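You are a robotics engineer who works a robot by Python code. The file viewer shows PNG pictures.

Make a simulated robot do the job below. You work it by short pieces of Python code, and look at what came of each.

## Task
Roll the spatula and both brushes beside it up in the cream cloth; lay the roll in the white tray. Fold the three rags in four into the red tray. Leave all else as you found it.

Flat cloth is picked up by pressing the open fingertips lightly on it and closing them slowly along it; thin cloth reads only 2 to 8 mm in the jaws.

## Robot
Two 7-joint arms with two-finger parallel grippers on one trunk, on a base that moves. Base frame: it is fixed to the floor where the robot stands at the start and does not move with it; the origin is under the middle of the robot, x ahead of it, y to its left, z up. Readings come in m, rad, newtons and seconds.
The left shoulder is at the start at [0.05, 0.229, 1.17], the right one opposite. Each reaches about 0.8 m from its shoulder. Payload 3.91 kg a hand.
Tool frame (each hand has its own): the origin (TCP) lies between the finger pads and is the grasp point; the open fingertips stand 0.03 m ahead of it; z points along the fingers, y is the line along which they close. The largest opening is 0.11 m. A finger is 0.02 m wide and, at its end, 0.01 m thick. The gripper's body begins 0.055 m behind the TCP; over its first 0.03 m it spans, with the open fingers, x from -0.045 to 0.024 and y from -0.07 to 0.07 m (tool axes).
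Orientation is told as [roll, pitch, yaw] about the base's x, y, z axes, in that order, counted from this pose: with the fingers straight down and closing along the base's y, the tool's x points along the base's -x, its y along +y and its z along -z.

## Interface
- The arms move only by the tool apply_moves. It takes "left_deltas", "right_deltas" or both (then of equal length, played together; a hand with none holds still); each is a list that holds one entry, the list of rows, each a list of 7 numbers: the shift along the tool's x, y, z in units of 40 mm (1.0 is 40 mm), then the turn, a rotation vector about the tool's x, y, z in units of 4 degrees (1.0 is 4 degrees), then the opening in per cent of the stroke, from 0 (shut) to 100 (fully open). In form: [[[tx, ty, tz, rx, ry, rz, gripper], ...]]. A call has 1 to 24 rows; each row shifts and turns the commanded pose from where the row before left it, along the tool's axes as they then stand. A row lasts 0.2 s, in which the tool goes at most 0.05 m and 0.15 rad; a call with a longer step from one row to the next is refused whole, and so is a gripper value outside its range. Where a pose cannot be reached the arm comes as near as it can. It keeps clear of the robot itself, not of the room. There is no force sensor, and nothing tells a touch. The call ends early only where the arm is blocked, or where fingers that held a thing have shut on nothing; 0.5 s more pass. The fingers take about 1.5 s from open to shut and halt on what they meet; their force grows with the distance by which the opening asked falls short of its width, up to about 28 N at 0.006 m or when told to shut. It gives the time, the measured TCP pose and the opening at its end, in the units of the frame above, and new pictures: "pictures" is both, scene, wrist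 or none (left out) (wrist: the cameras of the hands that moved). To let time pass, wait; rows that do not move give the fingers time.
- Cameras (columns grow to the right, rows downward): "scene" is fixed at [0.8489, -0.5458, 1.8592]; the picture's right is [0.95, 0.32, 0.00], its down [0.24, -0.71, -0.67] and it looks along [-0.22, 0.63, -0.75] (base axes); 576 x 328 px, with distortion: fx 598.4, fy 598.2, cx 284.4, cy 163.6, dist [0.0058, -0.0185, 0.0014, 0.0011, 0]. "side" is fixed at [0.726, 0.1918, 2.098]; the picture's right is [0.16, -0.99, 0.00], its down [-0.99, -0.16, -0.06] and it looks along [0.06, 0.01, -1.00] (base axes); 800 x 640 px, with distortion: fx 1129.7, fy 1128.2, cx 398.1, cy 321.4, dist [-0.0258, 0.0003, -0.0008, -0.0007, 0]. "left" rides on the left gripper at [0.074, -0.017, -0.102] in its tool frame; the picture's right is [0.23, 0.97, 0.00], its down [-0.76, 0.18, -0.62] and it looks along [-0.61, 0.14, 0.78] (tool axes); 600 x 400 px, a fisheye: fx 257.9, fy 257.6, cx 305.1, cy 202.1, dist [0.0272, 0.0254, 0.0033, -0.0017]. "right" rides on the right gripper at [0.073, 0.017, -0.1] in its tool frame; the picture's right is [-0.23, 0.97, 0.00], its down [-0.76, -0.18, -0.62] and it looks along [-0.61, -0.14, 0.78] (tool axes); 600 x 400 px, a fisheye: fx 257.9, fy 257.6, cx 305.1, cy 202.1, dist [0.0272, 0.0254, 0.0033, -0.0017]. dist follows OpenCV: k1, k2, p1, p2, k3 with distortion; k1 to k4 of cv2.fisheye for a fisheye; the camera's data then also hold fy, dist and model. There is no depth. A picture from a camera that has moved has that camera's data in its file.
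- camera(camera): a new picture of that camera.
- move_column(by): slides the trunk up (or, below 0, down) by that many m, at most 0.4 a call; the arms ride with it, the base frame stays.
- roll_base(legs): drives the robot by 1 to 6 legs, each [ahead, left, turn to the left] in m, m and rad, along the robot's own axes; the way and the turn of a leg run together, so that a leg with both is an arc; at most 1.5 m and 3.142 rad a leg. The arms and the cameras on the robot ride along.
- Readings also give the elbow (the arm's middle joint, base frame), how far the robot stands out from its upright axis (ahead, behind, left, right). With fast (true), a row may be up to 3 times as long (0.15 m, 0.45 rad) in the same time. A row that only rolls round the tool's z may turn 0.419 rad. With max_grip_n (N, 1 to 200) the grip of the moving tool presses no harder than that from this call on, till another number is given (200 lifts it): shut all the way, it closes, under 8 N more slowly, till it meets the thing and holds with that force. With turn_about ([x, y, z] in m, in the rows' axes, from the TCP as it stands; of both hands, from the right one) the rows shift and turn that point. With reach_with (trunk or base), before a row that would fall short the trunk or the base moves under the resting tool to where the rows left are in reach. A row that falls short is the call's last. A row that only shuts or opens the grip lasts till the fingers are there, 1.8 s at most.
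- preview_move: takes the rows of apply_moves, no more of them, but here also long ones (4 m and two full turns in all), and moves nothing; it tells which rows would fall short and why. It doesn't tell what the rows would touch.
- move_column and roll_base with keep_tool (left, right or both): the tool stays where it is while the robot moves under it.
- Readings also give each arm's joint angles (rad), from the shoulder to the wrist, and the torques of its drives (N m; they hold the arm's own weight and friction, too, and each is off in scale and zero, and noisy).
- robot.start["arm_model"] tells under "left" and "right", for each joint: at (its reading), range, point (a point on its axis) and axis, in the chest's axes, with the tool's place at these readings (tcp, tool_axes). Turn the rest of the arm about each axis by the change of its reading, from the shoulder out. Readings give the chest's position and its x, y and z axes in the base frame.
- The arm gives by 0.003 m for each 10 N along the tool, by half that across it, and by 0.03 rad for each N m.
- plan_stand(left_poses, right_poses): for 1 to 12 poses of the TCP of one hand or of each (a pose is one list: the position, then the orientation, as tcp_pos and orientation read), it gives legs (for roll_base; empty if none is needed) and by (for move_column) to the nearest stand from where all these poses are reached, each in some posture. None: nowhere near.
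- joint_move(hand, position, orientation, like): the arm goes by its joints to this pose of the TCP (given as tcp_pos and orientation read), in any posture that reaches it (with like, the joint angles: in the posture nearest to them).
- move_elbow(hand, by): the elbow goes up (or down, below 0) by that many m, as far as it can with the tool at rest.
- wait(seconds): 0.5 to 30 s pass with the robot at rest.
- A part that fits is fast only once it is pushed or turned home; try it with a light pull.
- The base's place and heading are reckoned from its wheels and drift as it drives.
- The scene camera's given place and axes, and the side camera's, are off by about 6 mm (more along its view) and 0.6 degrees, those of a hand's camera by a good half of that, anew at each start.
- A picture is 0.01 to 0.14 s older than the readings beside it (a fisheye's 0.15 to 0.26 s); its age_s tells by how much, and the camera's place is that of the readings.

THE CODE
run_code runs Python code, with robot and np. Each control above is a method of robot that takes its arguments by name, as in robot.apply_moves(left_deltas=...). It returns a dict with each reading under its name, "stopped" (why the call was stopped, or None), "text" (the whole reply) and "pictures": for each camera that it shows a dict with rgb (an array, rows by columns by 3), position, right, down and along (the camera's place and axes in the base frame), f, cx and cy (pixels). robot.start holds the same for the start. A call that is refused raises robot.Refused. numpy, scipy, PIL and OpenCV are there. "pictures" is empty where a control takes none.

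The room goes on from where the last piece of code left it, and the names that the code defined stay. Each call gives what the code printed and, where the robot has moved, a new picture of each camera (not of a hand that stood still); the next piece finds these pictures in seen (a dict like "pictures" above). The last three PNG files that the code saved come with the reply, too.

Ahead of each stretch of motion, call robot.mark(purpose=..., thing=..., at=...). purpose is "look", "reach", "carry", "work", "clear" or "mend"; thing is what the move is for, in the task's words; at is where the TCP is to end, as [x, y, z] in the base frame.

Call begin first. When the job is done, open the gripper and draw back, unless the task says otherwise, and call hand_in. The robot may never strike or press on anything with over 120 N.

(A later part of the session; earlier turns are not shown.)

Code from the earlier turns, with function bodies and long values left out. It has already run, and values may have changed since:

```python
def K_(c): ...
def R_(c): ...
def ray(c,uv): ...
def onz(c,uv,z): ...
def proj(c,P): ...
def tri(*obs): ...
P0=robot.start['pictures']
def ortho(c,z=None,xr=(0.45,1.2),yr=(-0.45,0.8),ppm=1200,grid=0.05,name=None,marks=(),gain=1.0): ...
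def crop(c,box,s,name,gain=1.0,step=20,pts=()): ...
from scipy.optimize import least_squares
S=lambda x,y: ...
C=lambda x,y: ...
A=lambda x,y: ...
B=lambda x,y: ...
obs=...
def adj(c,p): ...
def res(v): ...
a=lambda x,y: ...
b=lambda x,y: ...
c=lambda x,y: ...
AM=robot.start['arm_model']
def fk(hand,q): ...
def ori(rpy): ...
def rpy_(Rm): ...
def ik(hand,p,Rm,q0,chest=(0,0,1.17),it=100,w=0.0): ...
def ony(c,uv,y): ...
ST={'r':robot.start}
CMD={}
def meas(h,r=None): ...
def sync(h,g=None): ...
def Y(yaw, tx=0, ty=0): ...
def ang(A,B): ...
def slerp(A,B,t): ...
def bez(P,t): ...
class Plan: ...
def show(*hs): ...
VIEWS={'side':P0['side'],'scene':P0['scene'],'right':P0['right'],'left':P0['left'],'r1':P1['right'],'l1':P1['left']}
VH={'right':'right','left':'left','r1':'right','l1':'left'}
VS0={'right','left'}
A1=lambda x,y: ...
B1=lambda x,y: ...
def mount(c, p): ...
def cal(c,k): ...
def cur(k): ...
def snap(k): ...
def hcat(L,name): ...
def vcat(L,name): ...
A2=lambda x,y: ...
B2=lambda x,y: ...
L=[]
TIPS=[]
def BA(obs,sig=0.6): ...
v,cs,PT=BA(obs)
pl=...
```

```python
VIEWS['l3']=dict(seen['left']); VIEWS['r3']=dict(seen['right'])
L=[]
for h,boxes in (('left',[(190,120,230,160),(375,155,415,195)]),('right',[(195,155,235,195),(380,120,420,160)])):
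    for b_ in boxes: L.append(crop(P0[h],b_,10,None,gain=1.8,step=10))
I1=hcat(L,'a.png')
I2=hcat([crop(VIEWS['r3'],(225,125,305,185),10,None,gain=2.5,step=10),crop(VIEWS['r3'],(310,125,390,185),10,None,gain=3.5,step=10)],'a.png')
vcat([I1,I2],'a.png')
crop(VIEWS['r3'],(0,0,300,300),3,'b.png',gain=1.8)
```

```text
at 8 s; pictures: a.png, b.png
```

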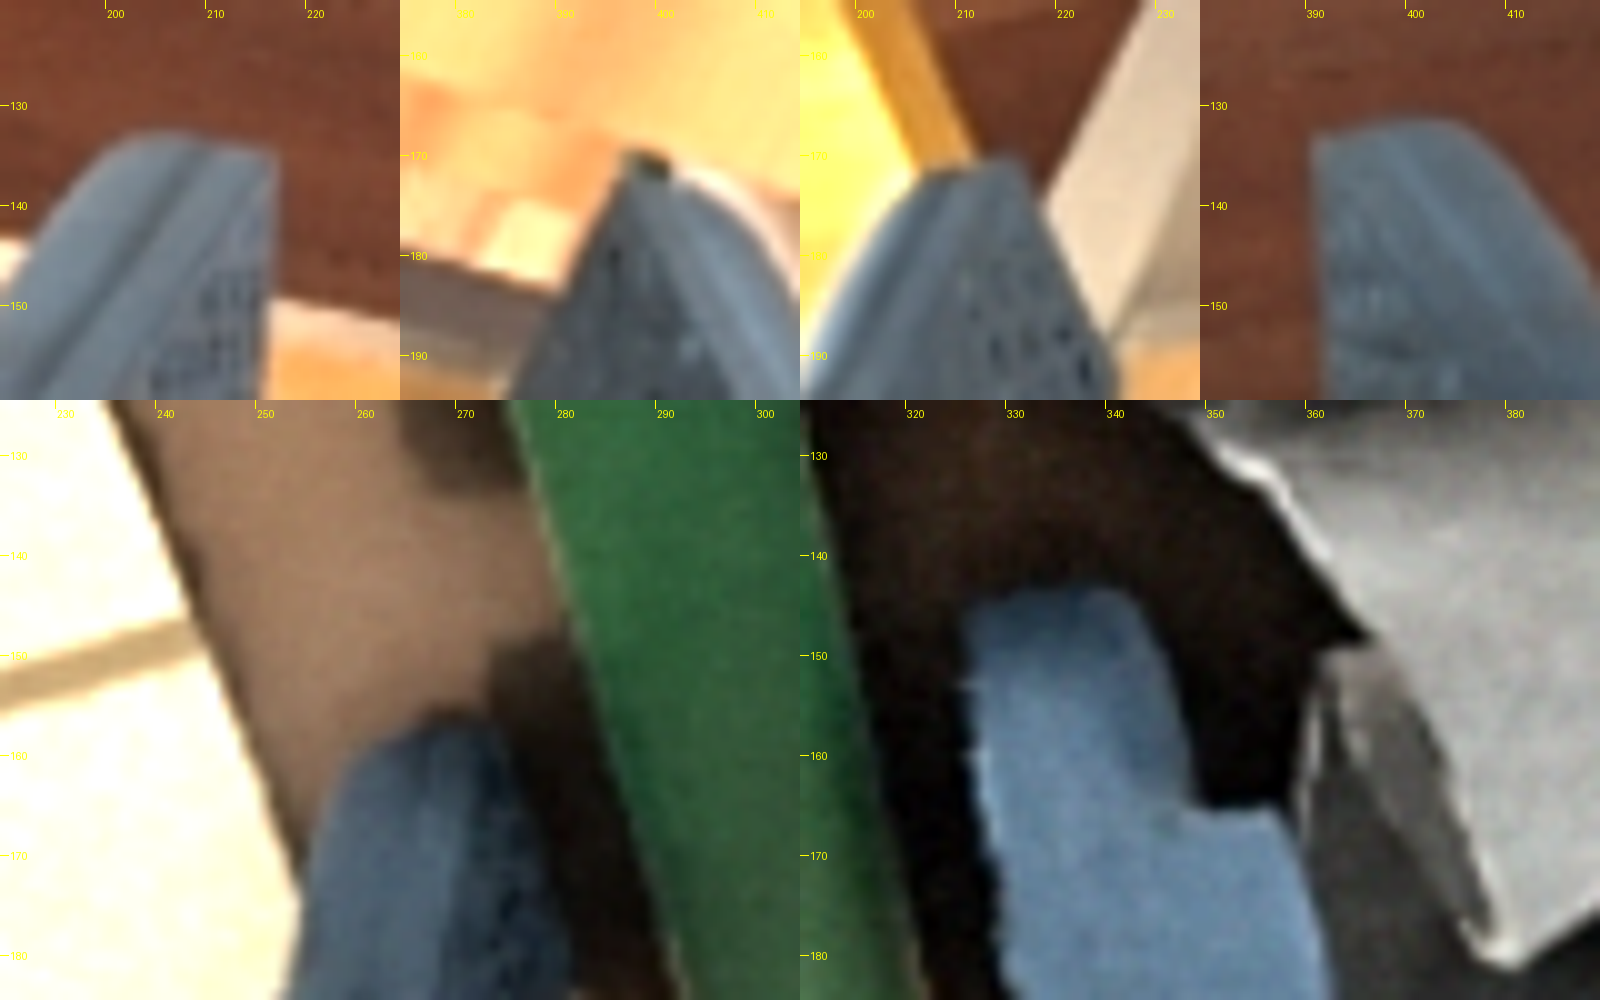

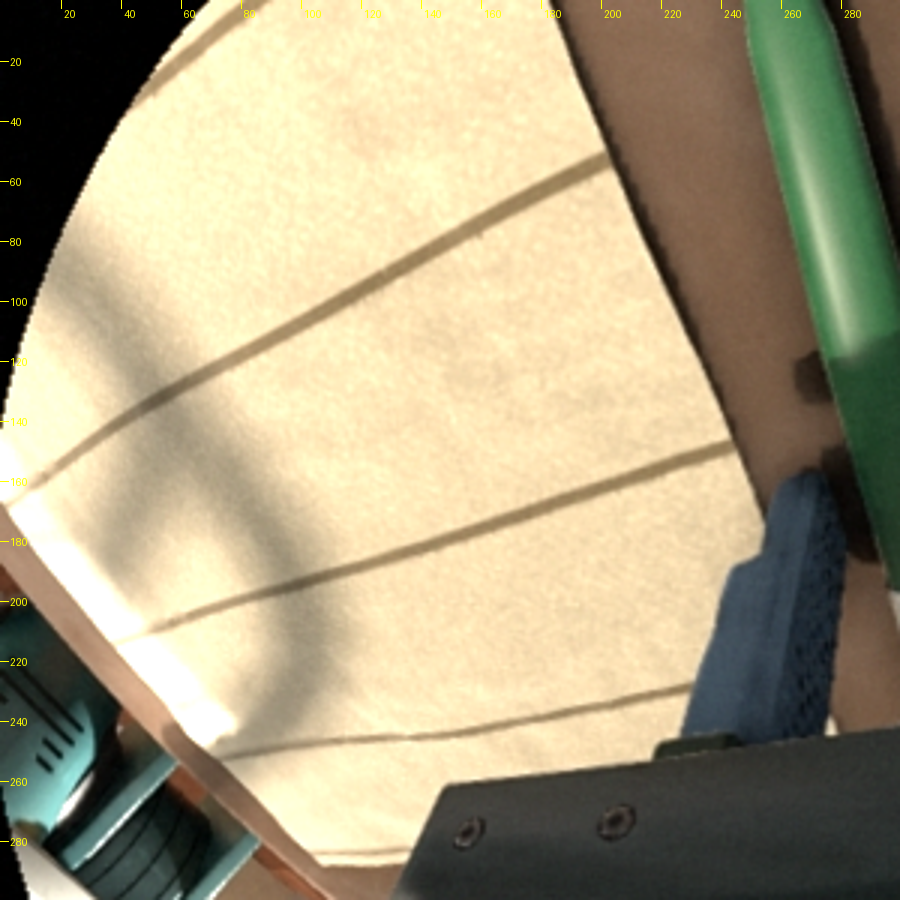

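```python
VH['l3']='left'; VH['r3']='right'
for h,uvs in (('left',[(217.5,134.7),(386.8,169.3)]),('right',[(215.8,170),(390.5,133.2)])):
    p,Rm=meas(h,robot.start)
    for s_,uv in zip((-1,1),uvs): TIPS.append((h,h,p+Rm@[0.0085,s_*0.055,0.0298],uv))
A3=lambda x,y:('r3',(x/3-.5,y/3-.5))
for n,xy in {'s4f':(609,158),'s3f':(734,445),'s4n':(8,503),'s3n':(117,644),'s2n':(222,760),'nr':(325,866)}.items(): obs[n][0].append(A3(*xy))
obs['sp1'][0].append(('l3',(375.5,12.5))); obs['sp2'][0].append(('l3',(326,0.5))); obs['bluefl'][0].append(('l3',(534,183)))
TOUCH={'left':0.8659-0.03,'right':0.8711-0.03}
def BA(obs,sig=0.6,touch=True):
    names=list(obs); hv=list(VH); o0=28+6*len(hv); o=o0+6
    def cams_(v):
        cs={'side':adj(VIEWS['side'],v[0:6]),'scene':adj(VIEWS['scene'],v[6:12])}
        for i,k in enumerate(hv):
            rt=VH[k]=='right'
            c=mount(VIEWS[k],v[12:18] if rt else v[18:24]); c=adj(c,v[28+6*i:34+6*i]+np.r_[v[o0:o0+3] if rt else v[o0+3:o],0,0,0])
            if k in VS0: c=adj(c,np.r_[v[25]-v[27]*c['position'][1],v[26]+v[27]*c['position'][0],0,0,0,v[27]])
            cs[k]=c
        return cs
    def res(v):
        cs=cams_(v); r=[]
        for i,k in enumerate(('side','scene')):
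            p=v[6*i:6*i+6].copy(); p[:2]-=v[25:27]; r+=list((R_(VIEWS[k])@p[:3])/np.array([.005,.005,.012]))+list(p[3:]/0.008)
        for i in (12,18): r+=list(v[i:i+3]/np.array([.003,.003,.006]))+list(v[i+3:i+6]/.005)
        r+=list(v[25:28]/np.array([.006,.006,.008]))+list(v[o0:o]/.0025)
        for i,k in enumerate(hv): r+=list(v[28+6*i:31+6*i]/(.002 if k in VS0 else .0008))+list(v[31+6*i:34+6*i]/.003)
        for h,k,X,uv in TIPS: r+=list((proj(mount(VIEWS[k],v[12:18] if h=='right' else v[18:24]),X)-uv)/np.array([0.7,1.5]))
        if touch: r+=[(TOUCH['right']+v[o0+2]-v[24])/.001,(TOUCH['left']+v[o0+5]-v[24])/.001]
        for j,n in enumerate(names):
            X=v[o+3*j:o+3+3*j]
            for c,uv in obs[n][0]: r+=list((proj(cs[c],X)-uv)/sig)
            if obs[n][1] is not None: r.append((X[2]-v[24]-obs[n][1])/0.001)
        return np.array(r)
    X0=[tri(*[(VIEWS[c],uv) for c,uv in obs[n][0]])[0] for n in names]
    v0=np.r_[np.zeros(o),np.ravel(X0)]; v0[24]=0.84
    s=least_squares(res,v0,loss='soft_l1',x_scale=0.003,max_nfev=40); v=s.x
    print(v[:24].reshape(4,6),'ZT',v[24],'drift',v[25:28],'bias r,l',v[o0:o],'cost',s.cost,len(s.fun))
    return v,cams_(v),{n:v[o+3*j:o+3+3*j] for j,n in enumerate(names)},{'right':v[o0:o0+3],'left':v[o0+3:o]}
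_=BA(obs,touch=False)
v,cs,PT,BIAS=BA(obs)
for n in ('sp1','sp2','spend','gf1','gf2','gtip','nl','nr','fl','fr'): print(n,PT[n])
```

```text
[[ 0.006  -0.0001  0.0044  0.0076  0.0026 -0.0023]
 [ 0.0072 -0.0071 -0.005   0.0001 -0.0055  0.0023]
 [ 0.0019  0.0003 -0.0069 -0.0036 -0.0028 -0.0088]
 [-0.0013  0.     -0.0051 -0.0009  0.0036  0.0031]] ZT 0.8389562897007944 drift [ 0.0046 -0.0007 -0.0012] bias r,l [-0.0029  0.0011 -0.0013  0.0013 -0.0004  0.0023] cost 61.88305192121889 322
[[ 0.0062 -0.0003  0.0039  0.0076  0.0026 -0.0022]
 [ 0.0072 -0.0069 -0.0054  0.0001 -0.0055  0.0024]
 [ 0.002   0.0004 -0.0071 -0.0039 -0.0031 -0.0091]
 [-0.0015 -0.0001 -0.0045 -0.0007  0.0038  0.0032]] ZT 0.839119390871502 drift [ 0.0047 -0.0008 -0.0012] bias r,l [-0.0029  0.001  -0.0017  0.0013 -0.0003  0.0031] cost 62.04480504511406 324
sp1 [0.9065 0.3391 0.8447]
sp2 [0.8832 0.34   0.843 ]
spend [0.8842 0.1606 0.847 ]
gf1 [ 0.8766 -0.0376  0.8516]
gf2 [ 0.8747 -0.0681  0.8503]
gtip [0.8853 0.0816 0.8444]
nl [0.6001 0.1465 0.841 ]
nr [ 0.5858 -0.1125  0.8418]
fl [0.851  0.1308 0.8408]
fr [ 0.836  -0.1288  0.8412]
at 8 s; pictures: none, as the robot has not moved
```

```python
ZT=0.839
CAL={'side':v[0:6].copy(),'scene':v[6:12].copy(),'right':v[12:18].copy(),'left':v[18:24].copy()}
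BIAS['left'][2]=ZT-TOUCH['left']; BIAS['right'][2]=ZT-TOUCH['right']
def cal(c,k): return adj(c,CAL[k]) if k in('side','scene') else adj(mount(c,CAL[k]),np.r_[BIAS[k],0,0,0])
def TP(h,x,y,hz,Rm=None):
    # told TCP for the fingertips' middle at true (x,y), hz above the table
    zt=np.array([0,0,-1.]) if Rm is None else Rm[:,2]
    return np.array([x,y,ZT+hz])-0.03*zt-BIAS[h]
OB=[(np.array([0.474,0.518,z]),0.013) for z in np.linspace(1.07,1.108,5)]+[(np.array([x,0.52,1.066]),0.007) for x in np.linspace(0.27,0.487,15)]+[(np.array([0.375,0.522,1.075]),0.022)]
def clear(pts):
    d=9
    for a,b,r_ in ((pts[1],pts[3],0.052),(pts[3],pts[5],0.05),(pts[3]-[0,0,.02],pts[3]+[0,0,.02],0.058)):
        for o,ro in OB:
            t=np.clip((o-a)@(b-a)/((b-a)@(b-a)),0,1); d=min(d,np.linalg.norm(a+t*(b-a)-o)-r_-ro)
    return d
def sim(pl,q0=None,verbose=True,chest=None):
    ch=np.array(ST['r']['chest position']) if chest is None else np.array(chest); out={}
    Rc=np.array(ST['r']['chest axes']).T
    for h in pl.h:
        q=np.array(ST['r'][h+'_joint angles']) if q0 is None else q0[h]; rg=np.array(AM[h]['range']); cl=9; em=0; mg=9
        for p,Rm,g in pl.P[h]:
            q,e,el=ik(h,Rc.T@(p-ch),Rc.T@Rm,q,chest=(0,0,0)); em=max(em,e); mg=min(mg,np.min(np.r_[q-rg[:,0],rg[:,1]-q]))
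            if h=='left': cl=min(cl,clear(fk(h,q)[2]@Rc.T+ch))
        out[h]=q
        if verbose: print(h,'ik err %.4f joint margin %.2f press clearance %.3f'%(em,mg,cl),'end q',np.round(q,2),'elbow',el@Rc.T+ch)
    return out
robot.mark(purpose='reach',thing='spatula and green brush',at=[0.888,0.25,0.867])
pl=Plan('left','right').to(left=dict(p=[0.8875,0.25,0.8672]),right=dict(p=[0.8787,-0.022,0.8724]),n=1).to(left=dict(g=0),right=dict(g=0),n=1)
r=pl.run()
for P,Rm in ((TP('left',0.76,0.24,0.06),Y(-93)),(TP('left',0.673,0.012,0.004),Y(-93)),(TP('left',0.73,0.167,0.002),Y(-3)),(TP('left',0.605,0.125,0.0),Y(-93)),(TP('left',0.70,0.2,0.12),Y(-93))):
    print(P); _=sim(Plan('left').to(left=dict(p=P,R=Rm)))
```

```text
t9.2 left tcp [0.888  0.2504 0.8668] err mm [ 0.5  0.4 -0.4] ang 0.003 w 0.0129 elbow [0.63, 0.3891, 1.1251] tq [14.81, 0.67, 4.9, -0.5] q [1.4, 0.639, -1.655, 1.187, 1.511, -1.347, -1.075] chest z 1.1709
t9.2 right tcp [ 0.8793 -0.0223  0.8719] err mm [ 0.6 -0.3 -0.5] ang 0.007 w 0.0181 elbow [0.6799, -0.238, 1.1231] tq [14.56, -0.17, 4.98, 0.19] q [1.424, 0.063, -1.705, 0.942, -1.606, 1.374, -0.611] chest z 1.1709
[0.7587 0.2403 0.9259]
left ik err 0.0001 joint margin 0.56 press clearance 0.036 end q [ 1.5   0.98 -1.65  1.89  1.48 -1.45 -0.7 ] elbow [0.5633 0.4655 1.155 ]
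[0.6717 0.0123 0.8699]
left ik err 0.0001 joint margin 0.57 press clearance 0.123 end q [ 1.36  0.36 -1.72  1.93  1.3  -1.43 -0.01] elbow [0.6638 0.3095 1.1059]
[0.7287 0.1673 0.8679]
left ik err 0.0001 joint margin 0.57 press clearance 0.079 end q [ 1.33  0.81 -1.66  1.95  1.32 -1.39  1.11] elbow [0.5953 0.4305 1.1157]
[0.6037 0.1253 0.8659]
left ik err 0.0001 joint margin 0.17 press clearance 0.069 end q [ 1.32  0.77 -1.79  2.34  1.16 -1.43  0.  ] elbow [0.601  0.4218 1.107 ]
[0.6987 0.2003 0.9859]
left ik err 0.0001 joint margin 0.36 press clearance 0.041 end q [ 1.6   0.99 -1.59  2.15  1.59 -1.57 -0.46] elbow [0.561  0.4677 1.1766]
at 9 s; pictures: scene, right, left, side
```

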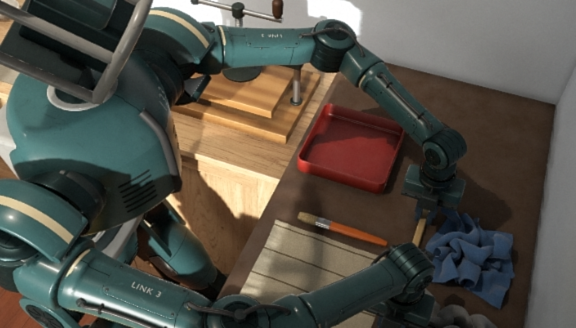

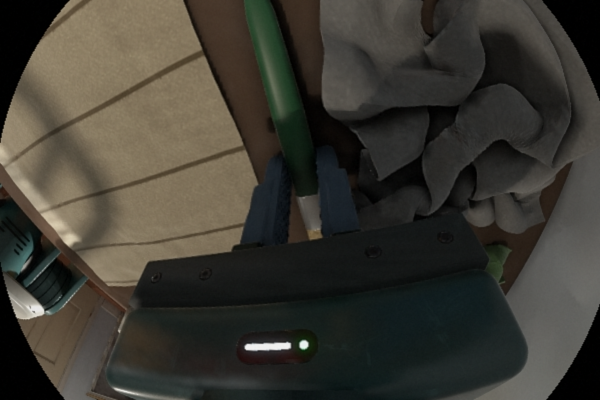

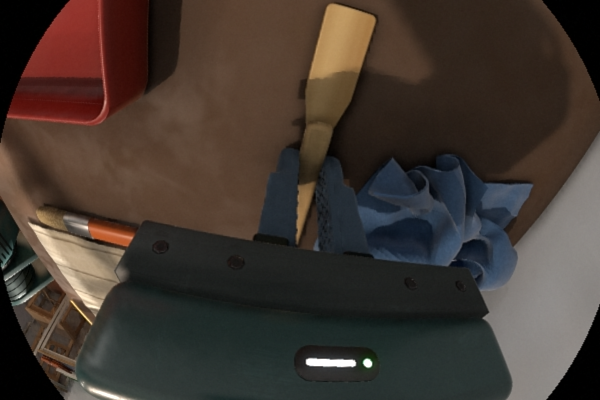

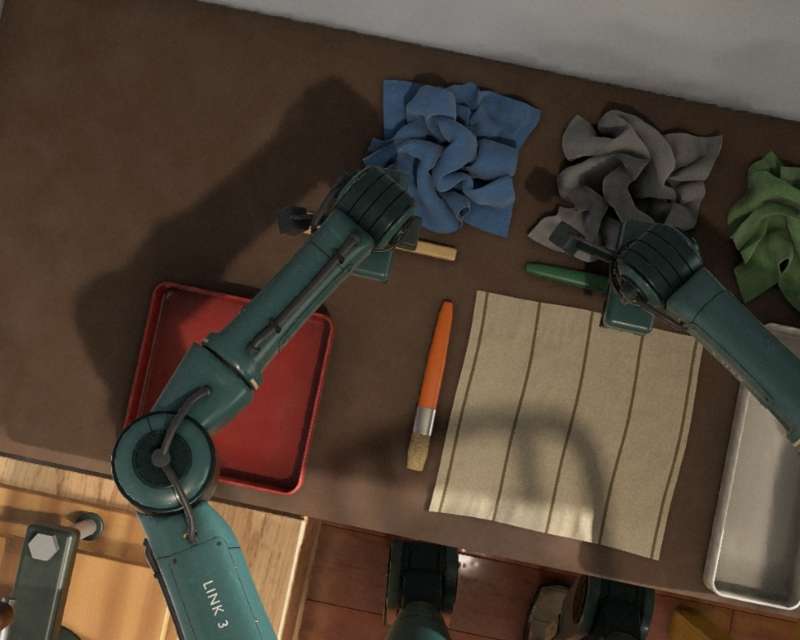

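```python
robot.mark(purpose='carry',thing='green brush',at=[0.700,0.002,0.875])
pR=TP('right',0.700,0.002,0.0055); aR=CMD['right'][0]; aL=CMD['left'][0]
pl=Plan('left','right').to(right=dict(p=pR,via=[aR+[0,0,0.07],pR+[0,0,0.07]],R=Y(-93.2)),left=dict(p=TP('left',0.82,0.228,0.06),via=[aL+[0,0,0.06]],R=Y(-93.2)),v=0.032,ease=1.5)
r=pl.run()
```

```text
t11.6 left tcp [0.8189 0.2285 0.9263] err mm [0.2 0.2 0.4] ang 0.003 w 0.0129 elbow [0.6001, 0.432, 1.1531] tq [12.2, 0.61, 5.79, -0.8] q [1.491, 0.813, -1.634, 1.623, 1.511, -1.452, -0.812] chest z 1.1724
t11.6 right tcp [0.7031 0.0011 0.8768] err mm [0.2 0.1 0.2] ang 0.004 w 0.0181 elbow [0.6761, -0.2923, 1.1289] tq [11.63, 1.21, 6.07, 1.05] q [1.443, 0.236, -1.768, 1.756, -1.74, 1.372, 0.037] chest z 1.1724
at 12 s; pictures: scene, right, left, side
```

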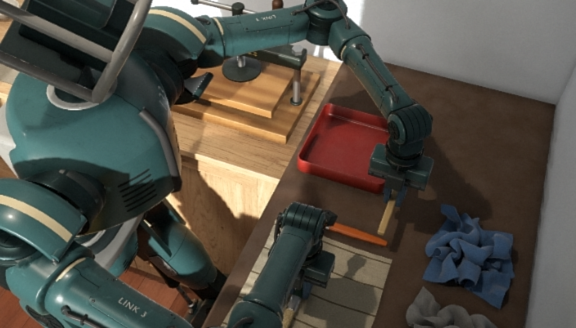

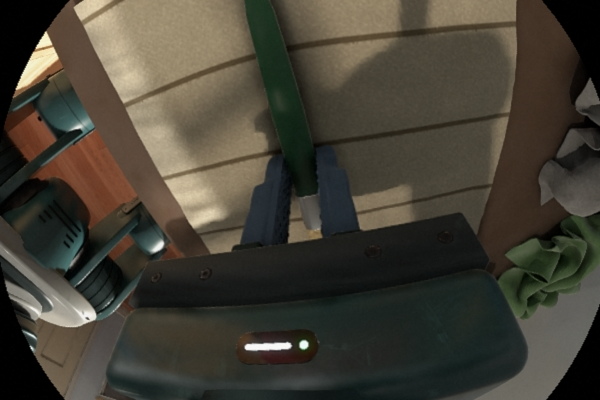

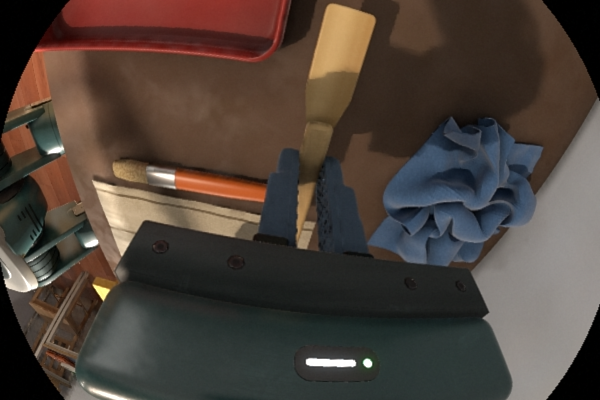

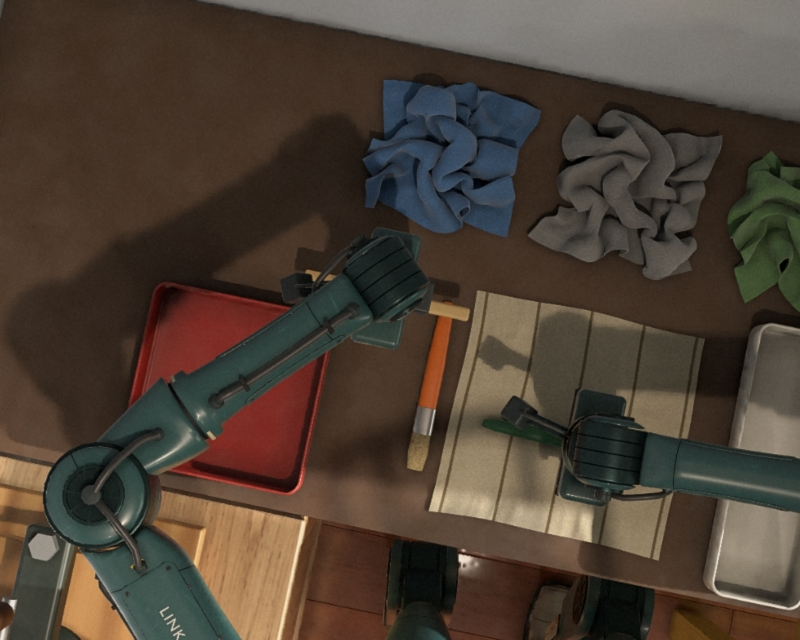

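```python
robot.mark(purpose='clear',thing='green brush',at=[0.66,-0.2,0.97])
pl=Plan('left','right').to(right=dict(g=0.027),n=1)
aR=CMD['right'][0]
pl.to(right=dict(p=TP('right',0.66,-0.205,0.10),via=[aR+[0,0,0.09],aR+[0,-0.03,0.1]],g=0.04,gt=(0.3,1)),left=dict(p=TP('left',0.74,0.12,0.055),via=[CMD['left'][0],CMD['left'][0]]),v=0.038,ease=0.7)
_=sim(pl)
r=pl.run()
robot.mark(purpose='carry',thing='spatula',at=[0.672,0.012,0.871])
pL=TP('left',0.672,0.012,0.03)
pl=Plan('left').to(left=dict(p=pL,via=[pL+[0,0,0.03]]),v=0.034,ease=0.7)
r=pl.run()
ortho(snap('left'),z=ZT+0.008,xr=(0.56,0.88),yr=(-0.15,0.2),ppm=2500,grid=0.02,gain=1.5,name='a.png')
```

```text
left ik err 0.0001 joint margin 0.54 press clearance 0.084 end q [ 1.47  0.67 -1.65  1.92  1.45 -1.46 -0.37] elbow [0.627  0.3973 1.1458]
right ik err 0.0001 joint margin 0.24 press clearance 9.000 end q [ 1.62  1.   -1.67  2.28 -1.59  1.51 -0.23] elbow [ 0.5583 -0.4872  1.18  ]
t14.5 left tcp [0.739  0.1208 0.9214] err mm [0.3 0.5 0.5] ang 0.006 w 0.0129 elbow [0.627, 0.3978, 1.146] tq [12.14, 0.72, 4.95, -0.45] q [1.482, 0.674, -1.656, 1.913, 1.463, -1.461, -0.379] chest z 1.1709
t14.5 right tcp [ 0.6623 -0.2061  0.9716] err mm [-0.6 -0.1  0.5] ang 0.006 w 0.0403 elbow [0.5581, -0.4882, 1.1789] tq [9.01, 0.13, 4.98, -0.04] q [1.627, 0.998, -1.669, 2.279, -1.578, 1.51, -0.232] chest z 1.1709
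t16.0 left tcp [0.6707 0.0127 0.8959] err mm [-0.   0.4  0. ] ang 0.001 w 0.0129 elbow [0.6669, 0.311, 1.1241] tq [11.33, 0.31, 5.3, 0.71] q [1.422, 0.361, -1.703, 1.962, 1.372, -1.456, -0.003] chest z 1.1708
at 16 s; pictures: scene, right, left, side, a.png
```

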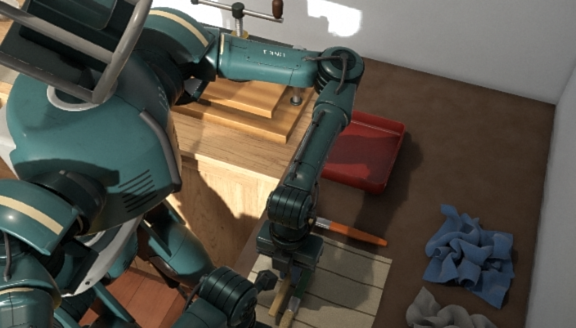

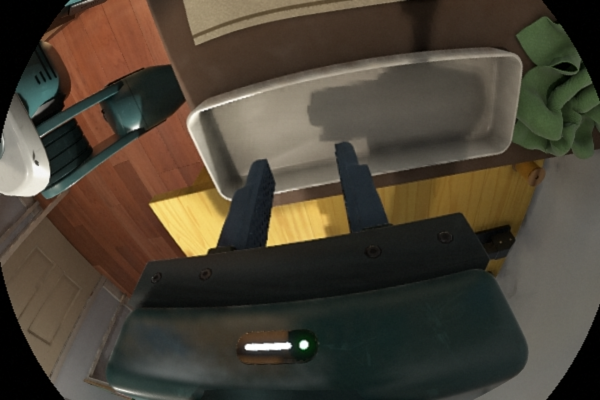

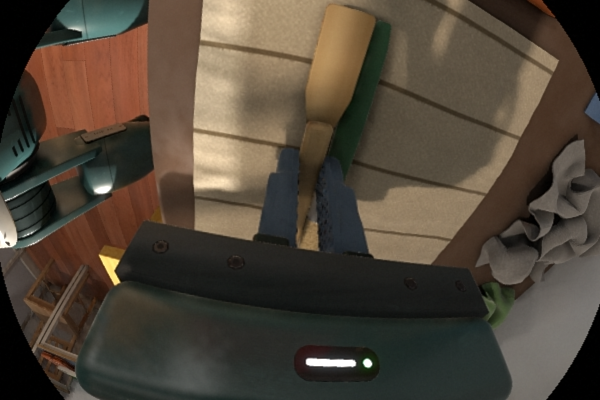

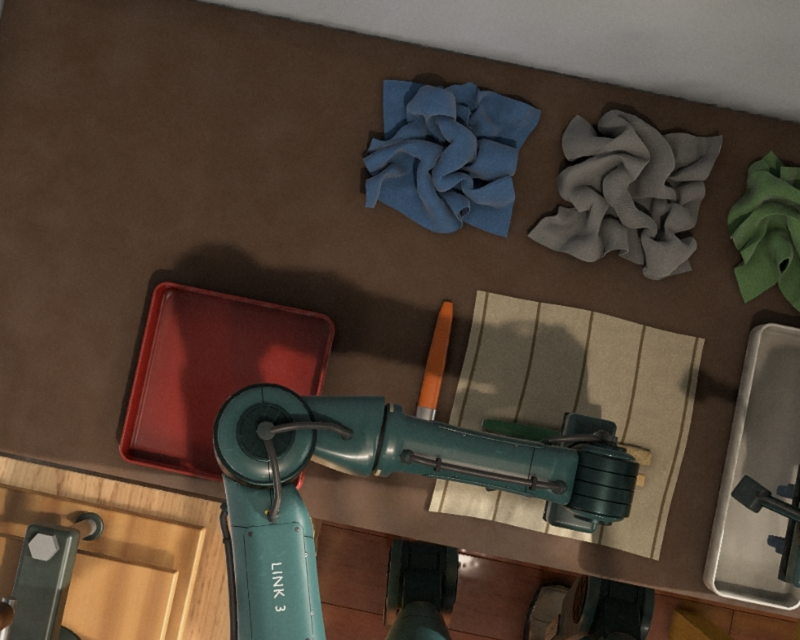

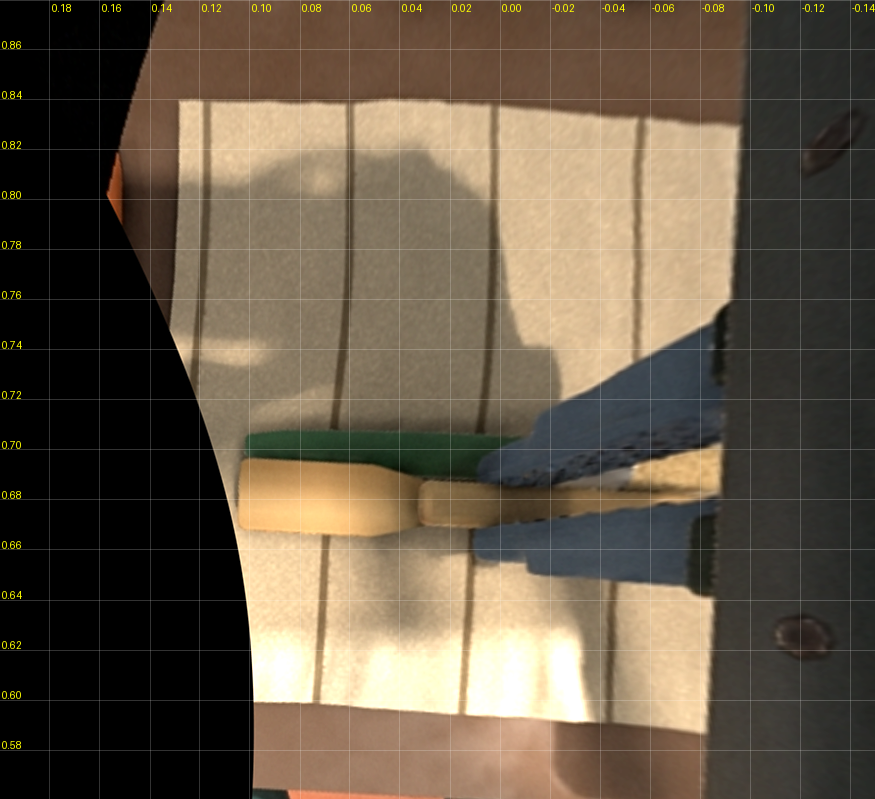

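```python
sd0=cal(P0['side'],'side')
o1=onz(sd0,(896/2-.25,602/2-.25),ZT+0.006); o2=onz(sd0,(829/2-.25,940/2-.25),ZT+0.006); print(o1,o2,np.degrees(np.arctan2(*(o1-o2)[[1,0]])))
yo=np.degrees(np.arctan2(*(o1-o2)[[1,0]])); og=o1+(o2-o1)*0.54
pl=Plan('left').to(left=dict(p=TP('left',0.670,0.012,0.0045)),v=0.012).to(left=dict(g=0.019),n=1)
r=pl.run()
robot.mark(purpose='reach',thing='orange brush',at=[float(og[0]),float(og[1]),0.871])
aL=CMD['left'][0]; pL=TP('left',og[0],og[1],0.03)
pl=Plan('left').to(left=dict(d=[0,0,0.022]),n=1).to(left=dict(p=pL,via=[aL+[0,0,0.07],pL+[0,0,0.04]],R=Y(yo),g=0.034,rt=(0.05,0.95)),v=0.034,w=0.14)
_=sim(pl)
r=pl.run()
c_=snap('left'); p,Rm=meas('left')
hcat([ortho(c_,z=ZT+0.008,xr=(0.6,0.86),yr=(-0.1,0.24),ppm=2500,grid=0.02,gain=1.5,marks=[og])],'a.png')
```

```text
[0.8337 0.1615 0.845 ] [0.6424 0.1695 0.845 ] -2.3891889125841432
t17.1 left tcp [0.6682 0.013  0.8706] err mm [-0.5  0.7  0.2] ang 0.001 w 0.0188 elbow [0.6649, 0.309, 1.11] tq [11.31, -0.2, 4.98, 1.13] q [1.377, 0.356, -1.74, 1.944, 1.314, -1.421, -0.003] chest z 1.1708
left ik err 0.0000 joint margin 0.48 press clearance 0.077 end q [ 1.37  0.82 -1.61  1.97  1.37 -1.45  1.13] elbow [0.5951 0.4325 1.1254]
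t20.2 left tcp [0.7291 0.1667 0.8965] err mm [0.  0.6 0.6] ang 0.002 w 0.0338 elbow [0.5952, 0.433, 1.1269] tq [11.18, 0.52, 4.97, 0.72] q [1.384, 0.82, -1.623, 1.974, 1.379, -1.449, 1.127] chest z 1.17
at 20 s; pictures: scene, left, side, a.png
```

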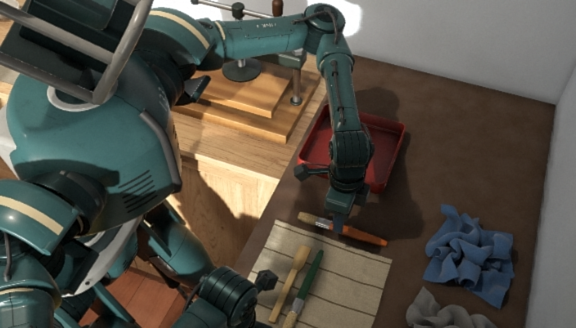

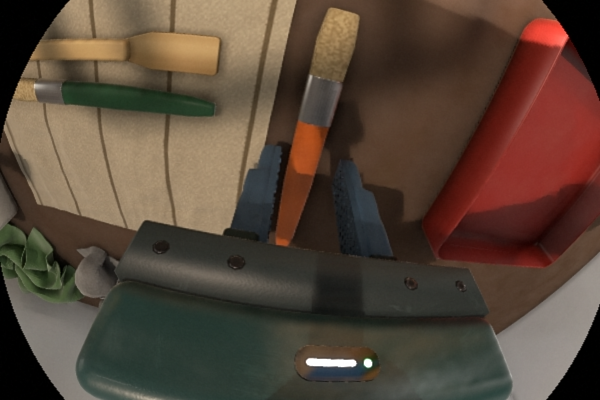

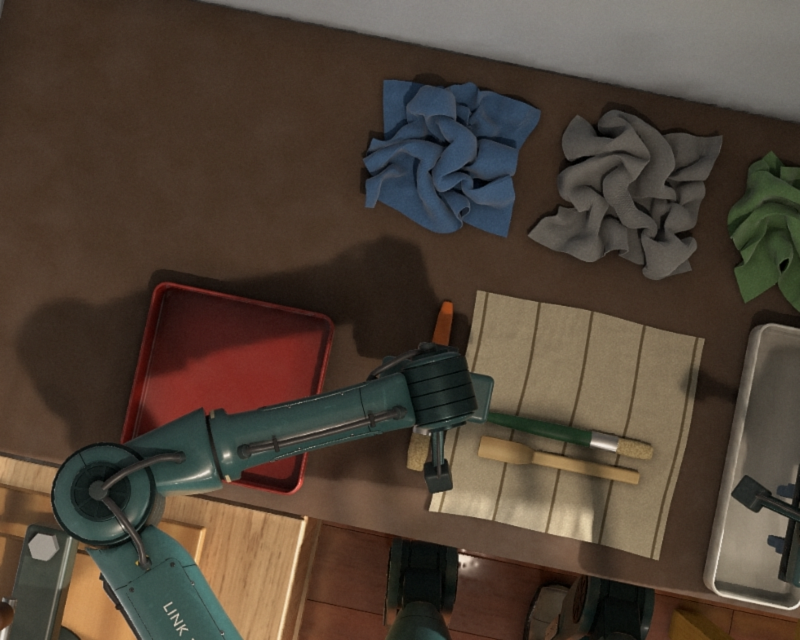

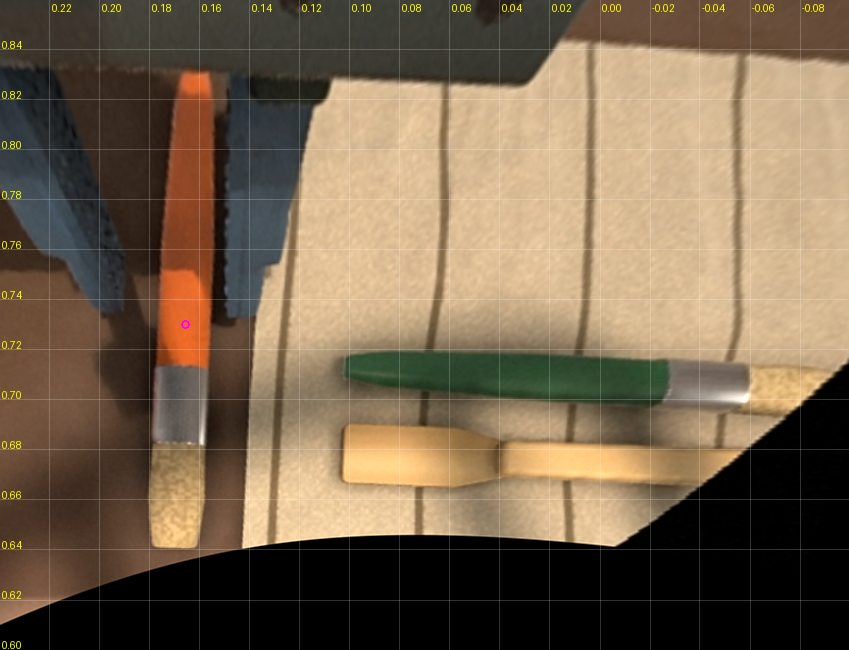

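```python
pl=Plan('left').to(left=dict(p=TP('left',og[0],og[1]+0.0005,0.004)),v=0.012).to(left=dict(g=0),n=1)
r=pl.run()
assert r['left_width']>0.012
robot.mark(purpose='carry',thing='orange brush',at=[0.688,0.018,0.88])
aL=CMD['left'][0]; pL=TP('left',0.688,0.017,0.04)
pl=Plan('left').to(left=dict(d=[0,0,0.025]),n=1).to(left=dict(p=pL,via=[aL+[0,0,0.07],pL+[0,0,0.03]],R=Y(yo-90.9),rt=(0.05,0.95)),v=0.034,w=0.14)
r=pl.run()
c_=snap('left'); p,Rm=meas('left')
hcat([ortho(c_,z=ZT+0.008,xr=(0.62,0.78),yr=(-0.1,0.14),ppm=3000,grid=0.02,gain=1.5),ortho(cal(snap('side') if 0 else seen['side'],'side'),z=ZT+0.008,xr=(0.62,0.78),yr=(-0.1,0.14),ppm=3000,grid=0.02,gain=1.5)],'a.png')
```

```text
t21.6 left tcp [0.7291 0.1667 0.8699] err mm [0.  0.1 0. ] ang 0.002 w 0.0211 elbow [0.595, 0.4299, 1.115] tq [10.82, 0.46, 5.15, 0.77] q [1.333, 0.808, -1.646, 1.946, 1.326, -1.405, 1.121] chest z 1.17
t24.6 left tcp [0.6867 0.0176 0.9057] err mm [-0.   0.3 -0.2] ang 0.005 w 0.0211 elbow [0.666, 0.3161, 1.1281] tq [11.56, 0.25, 5.33, 0.62] q [1.433, 0.38, -1.674, 1.932, 1.393, -1.471, -0.063] chest z 1.1709
at 25 s; pictures: scene, left, side, a.png
```

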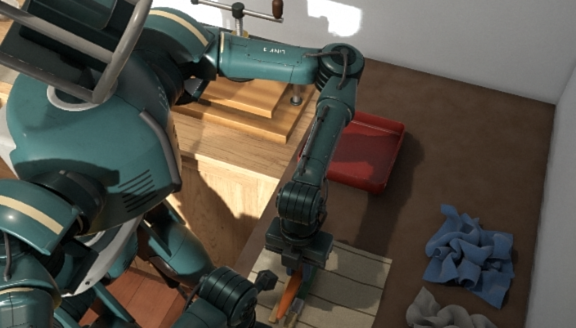

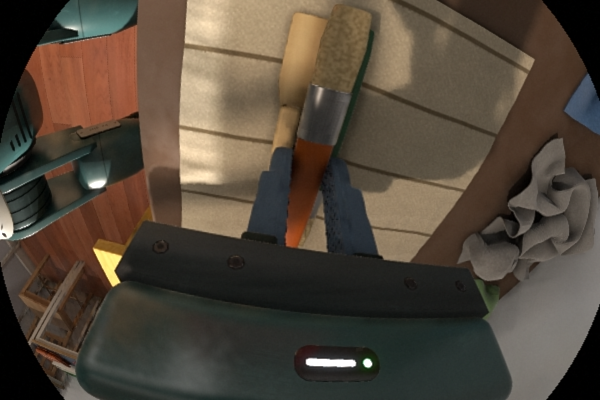

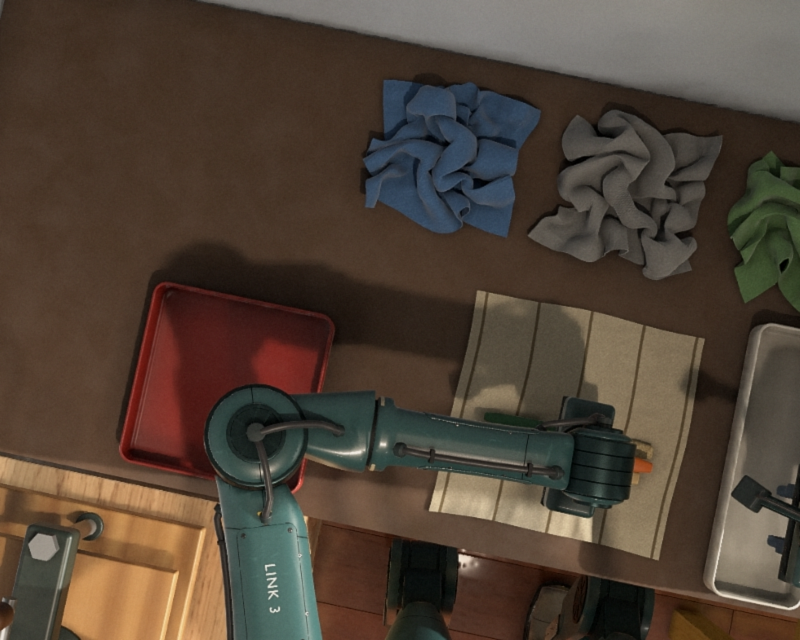

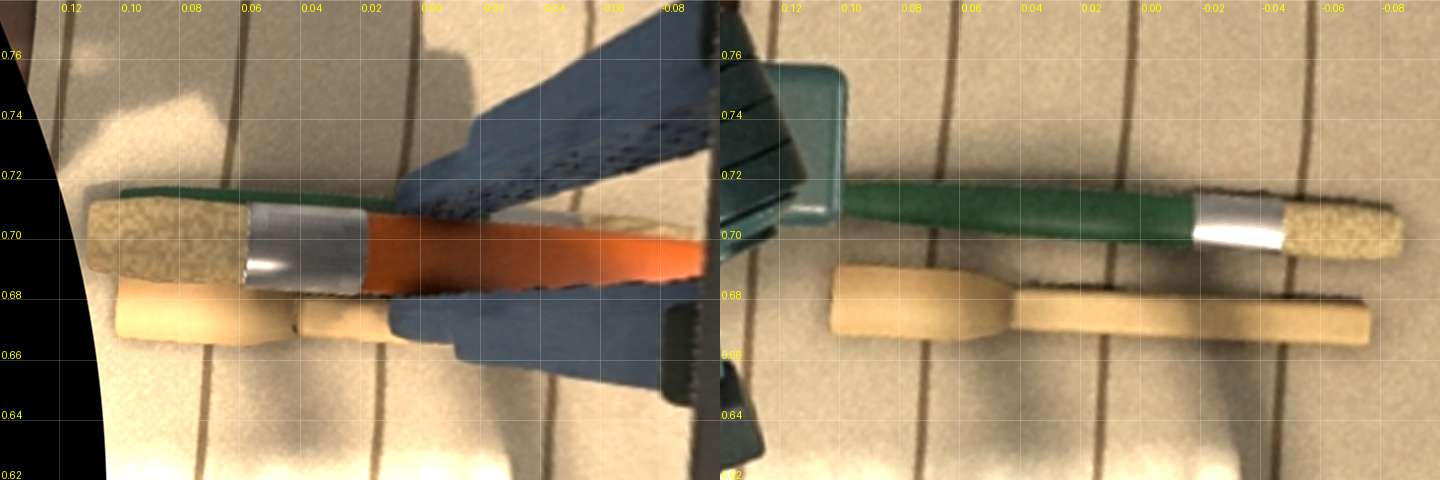

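```python
pl=Plan('left').to(left=dict(p=TP('left',0.688,0.017,0.0175)),v=0.012).to(left=dict(g=0.03),n=1)
r=pl.run()
robot.mark(purpose='reach',thing='near edge of the cream cloth',at=[0.617,0.118,0.87])
aL=CMD['left'][0]; pL=TP('left',0.6005+0.004+0.014,0.117,0.02); pR=TP('right',0.5880+0.004+0.014,-0.088,0.02); aR=CMD['right'][0]
pl=Plan('left','right').to(left=dict(d=[0,0,0.02]),n=1).to(left=dict(p=pL,via=[aL+[0,0.02,0.05],pL+[0,0,0.05]],R=Y(-93),g=0.028),right=dict(p=pR,via=[aR,aR+[-0.02,0.03,0],pR+[0,0,0.07]],R=Y(-93),g=0.028),v=0.032,ease=0.7)
_=sim(pl); pl.preview()
r=pl.run()
hcat([ortho(snap('left'),z=ZT+0.002,xr=(0.54,0.76),yr=(-0.05,0.19),ppm=3000,grid=0.02,gain=1.3),ortho(snap('right'),z=ZT+0.002,xr=(0.54,0.76),yr=(-0.16,0.08),ppm=3000,grid=0.02,gain=1.5)],'a.png')
```

```text
t25.5 left tcp [0.6867 0.0172 0.8832] err mm [-0.  -0.1 -0.2] ang 0.005 w 0.03 elbow [0.664, 0.3151, 1.1162] tq [11.81, 0.16, 5.35, 0.99] q [1.393, 0.375, -1.703, 1.911, 1.344, -1.438, -0.068] chest z 1.1709
left ik err 0.0000 joint margin 0.19 press clearance 0.100 end q [ 1.38  0.74 -1.76  2.32  1.25 -1.44 -0.01] elbow [0.6106 0.4145 1.1215]
right ik err 0.0001 joint margin 0.18 press clearance 9.000 end q [ 1.45  0.55 -1.8   2.27 -1.85  1.42  0.24] elbow [ 0.6454 -0.383   1.1326]
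8 rows; preview (every 1): every row is in reach
t27.7 left tcp [0.6162 0.1182 0.8863] err mm [-1.   0.9  0.4] ang 0.004 w 0.027 elbow [0.611, 0.4151, 1.123] tq [8.89, -0.1, 3.94, 1.24] q [1.388, 0.74, -1.765, 2.321, 1.251, -1.438, -0.003] chest z 1.1708
t27.7 right tcp [ 0.6081 -0.0888  0.8909] err mm [-0.8  0.2 -0.2] ang 0.003 w 0.0289 elbow [0.645, -0.383, 1.132] tq [9.68, 1.36, 5.11, 1.75] q [1.445, 0.546, -1.801, 2.272, -1.843, 1.419, 0.239] chest z 1.1708
at 28 s; pictures: scene, right, left, side, a.png
```

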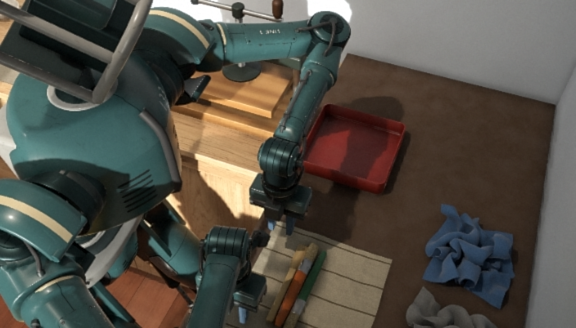

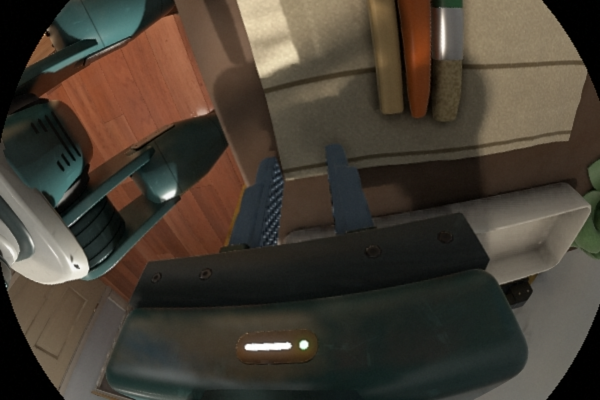

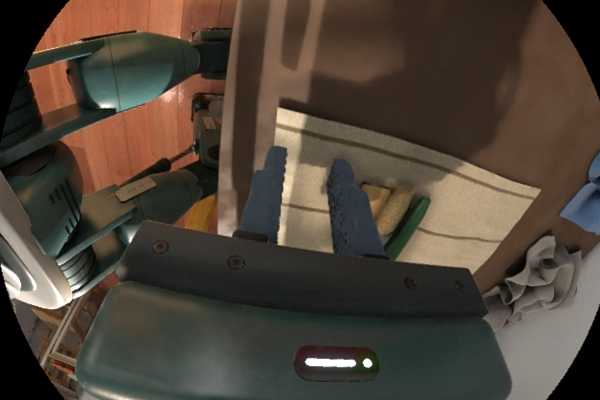

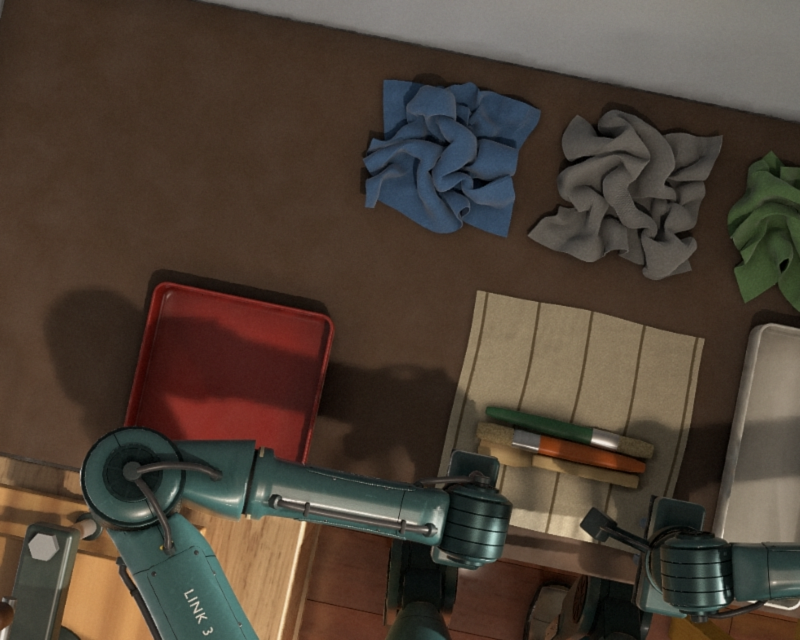

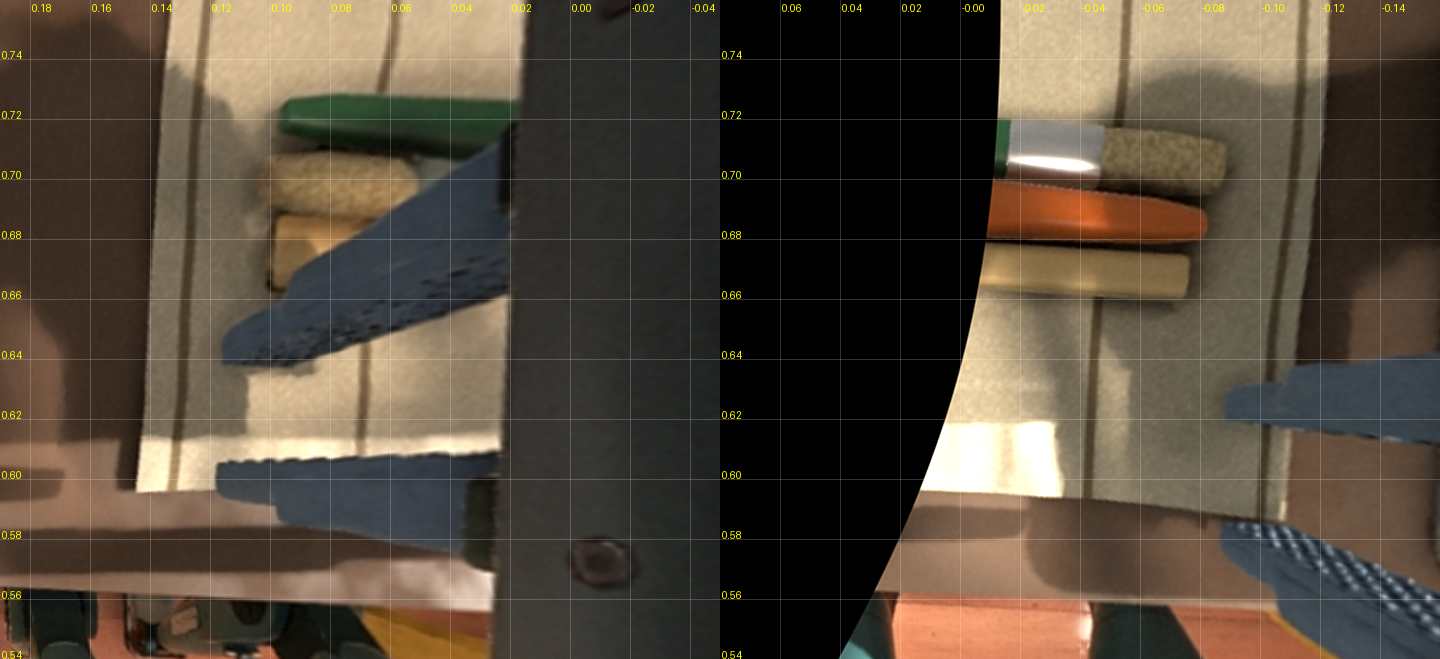

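```python
pl=Plan('left','right').to(left=dict(p=TP('left',0.6155,0.117,0.0005)),right=dict(p=TP('right',0.6075,-0.088,0.0005)),v=0.008)
r=pl.run()
```

```text
t28.7 left tcp [0.6148 0.1173 0.8697] err mm [ 0.6 -0.   3.3] ang 0.005 w 0.027 elbow [0.6102, 0.4131, 1.113] tq [5.97, 0.35, 2.36, 1.04] q [1.351, 0.733, -1.791, 2.304, 1.196, -1.417, -0.002] chest z 1.171
t28.7 right tcp [ 0.6102 -0.0893  0.8721] err mm [-0.2 -0.3  0.5] ang 0.004 w 0.0289 elbow [0.6439, -0.3818, 1.121] tq [9.21, 1.56, 4.62, 1.8] q [1.407, 0.545, -1.833, 2.244, -1.897, 1.395, 0.225] chest z 1.171
at 29 s; pictures: scene, right, left, side
```

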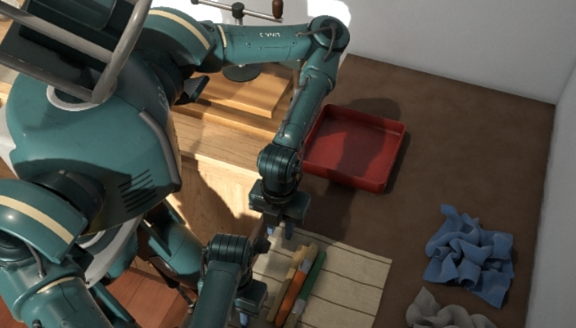

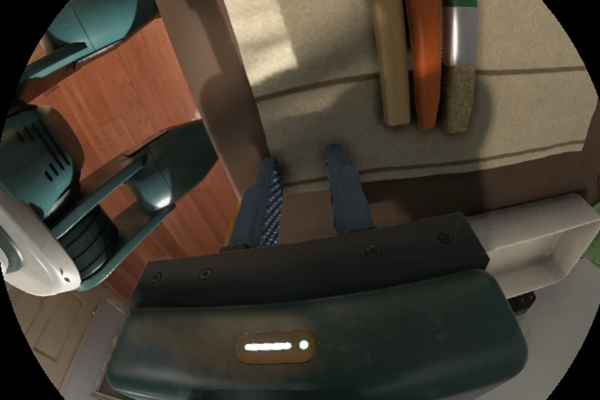

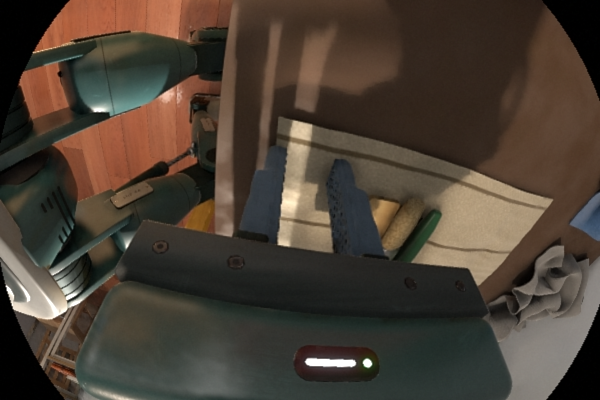

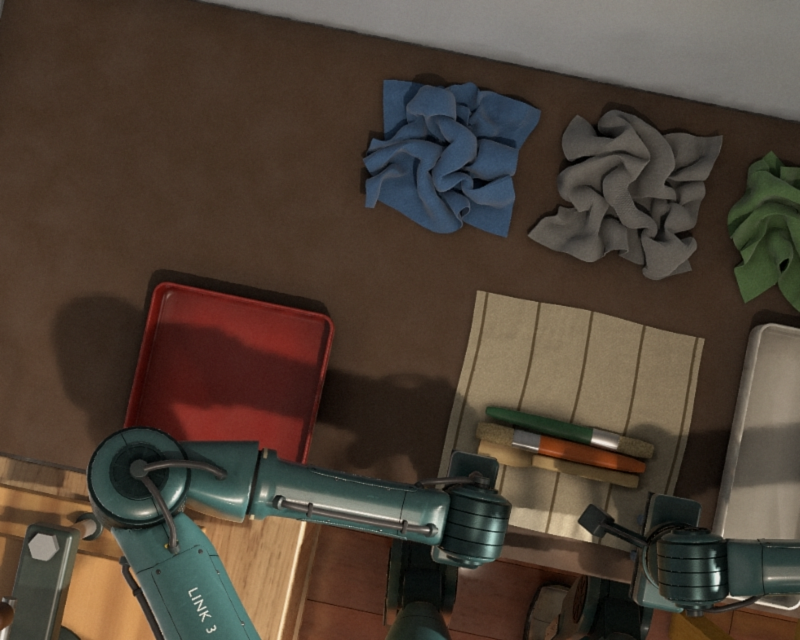

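```python
robot.mark(purpose='reach',thing='near edge of the cream cloth',at=[0.62,0.117,0.869])
aL=CMD['left'][0].copy(); aR=CMD['right'][0].copy(); aL[2]=0.8683; aR[2]=0.8703
pl=Plan('left','right').to(left=dict(p=aL),right=dict(p=aR),n=1)
pl.to(left=dict(d=[0.007,0,0],g=0.008),right=dict(d=[0.007,0,0],g=0.008),n=5).to(left=dict(g=0),right=dict(g=0),n=1)
r=pl.run()
def views(box=(200,80,420,250),s=3.5,gain=1.7,name='a.png'): hcat([crop(snap(h),box,s,None,gain=gain) for h in ('left','right')],name)
views()
```

```text
t35.2 left tcp [0.621  0.1175 0.8696] err mm [-0.2  0.2  1.3] ang 0.004 w 0.0017 elbow [0.609, 0.4139, 1.1139] tq [8.28, 0.69, 3.22, 0.93] q [1.353, 0.737, -1.784, 2.283, 1.211, -1.408, -0.031] chest z 1.1708
t35.2 right tcp [ 0.6177 -0.0891  0.8716] err mm [ 0.3 -0.1  1.3] ang 0.004 w 0.0 elbow [0.6441, -0.3819, 1.1219] tq [8.9, 1.02, 4.37, 1.37] q [1.41, 0.545, -1.829, 2.224, -1.894, 1.391, 0.204] chest z 1.1708
at 35 s; pictures: scene, right, left, side, a.png
```

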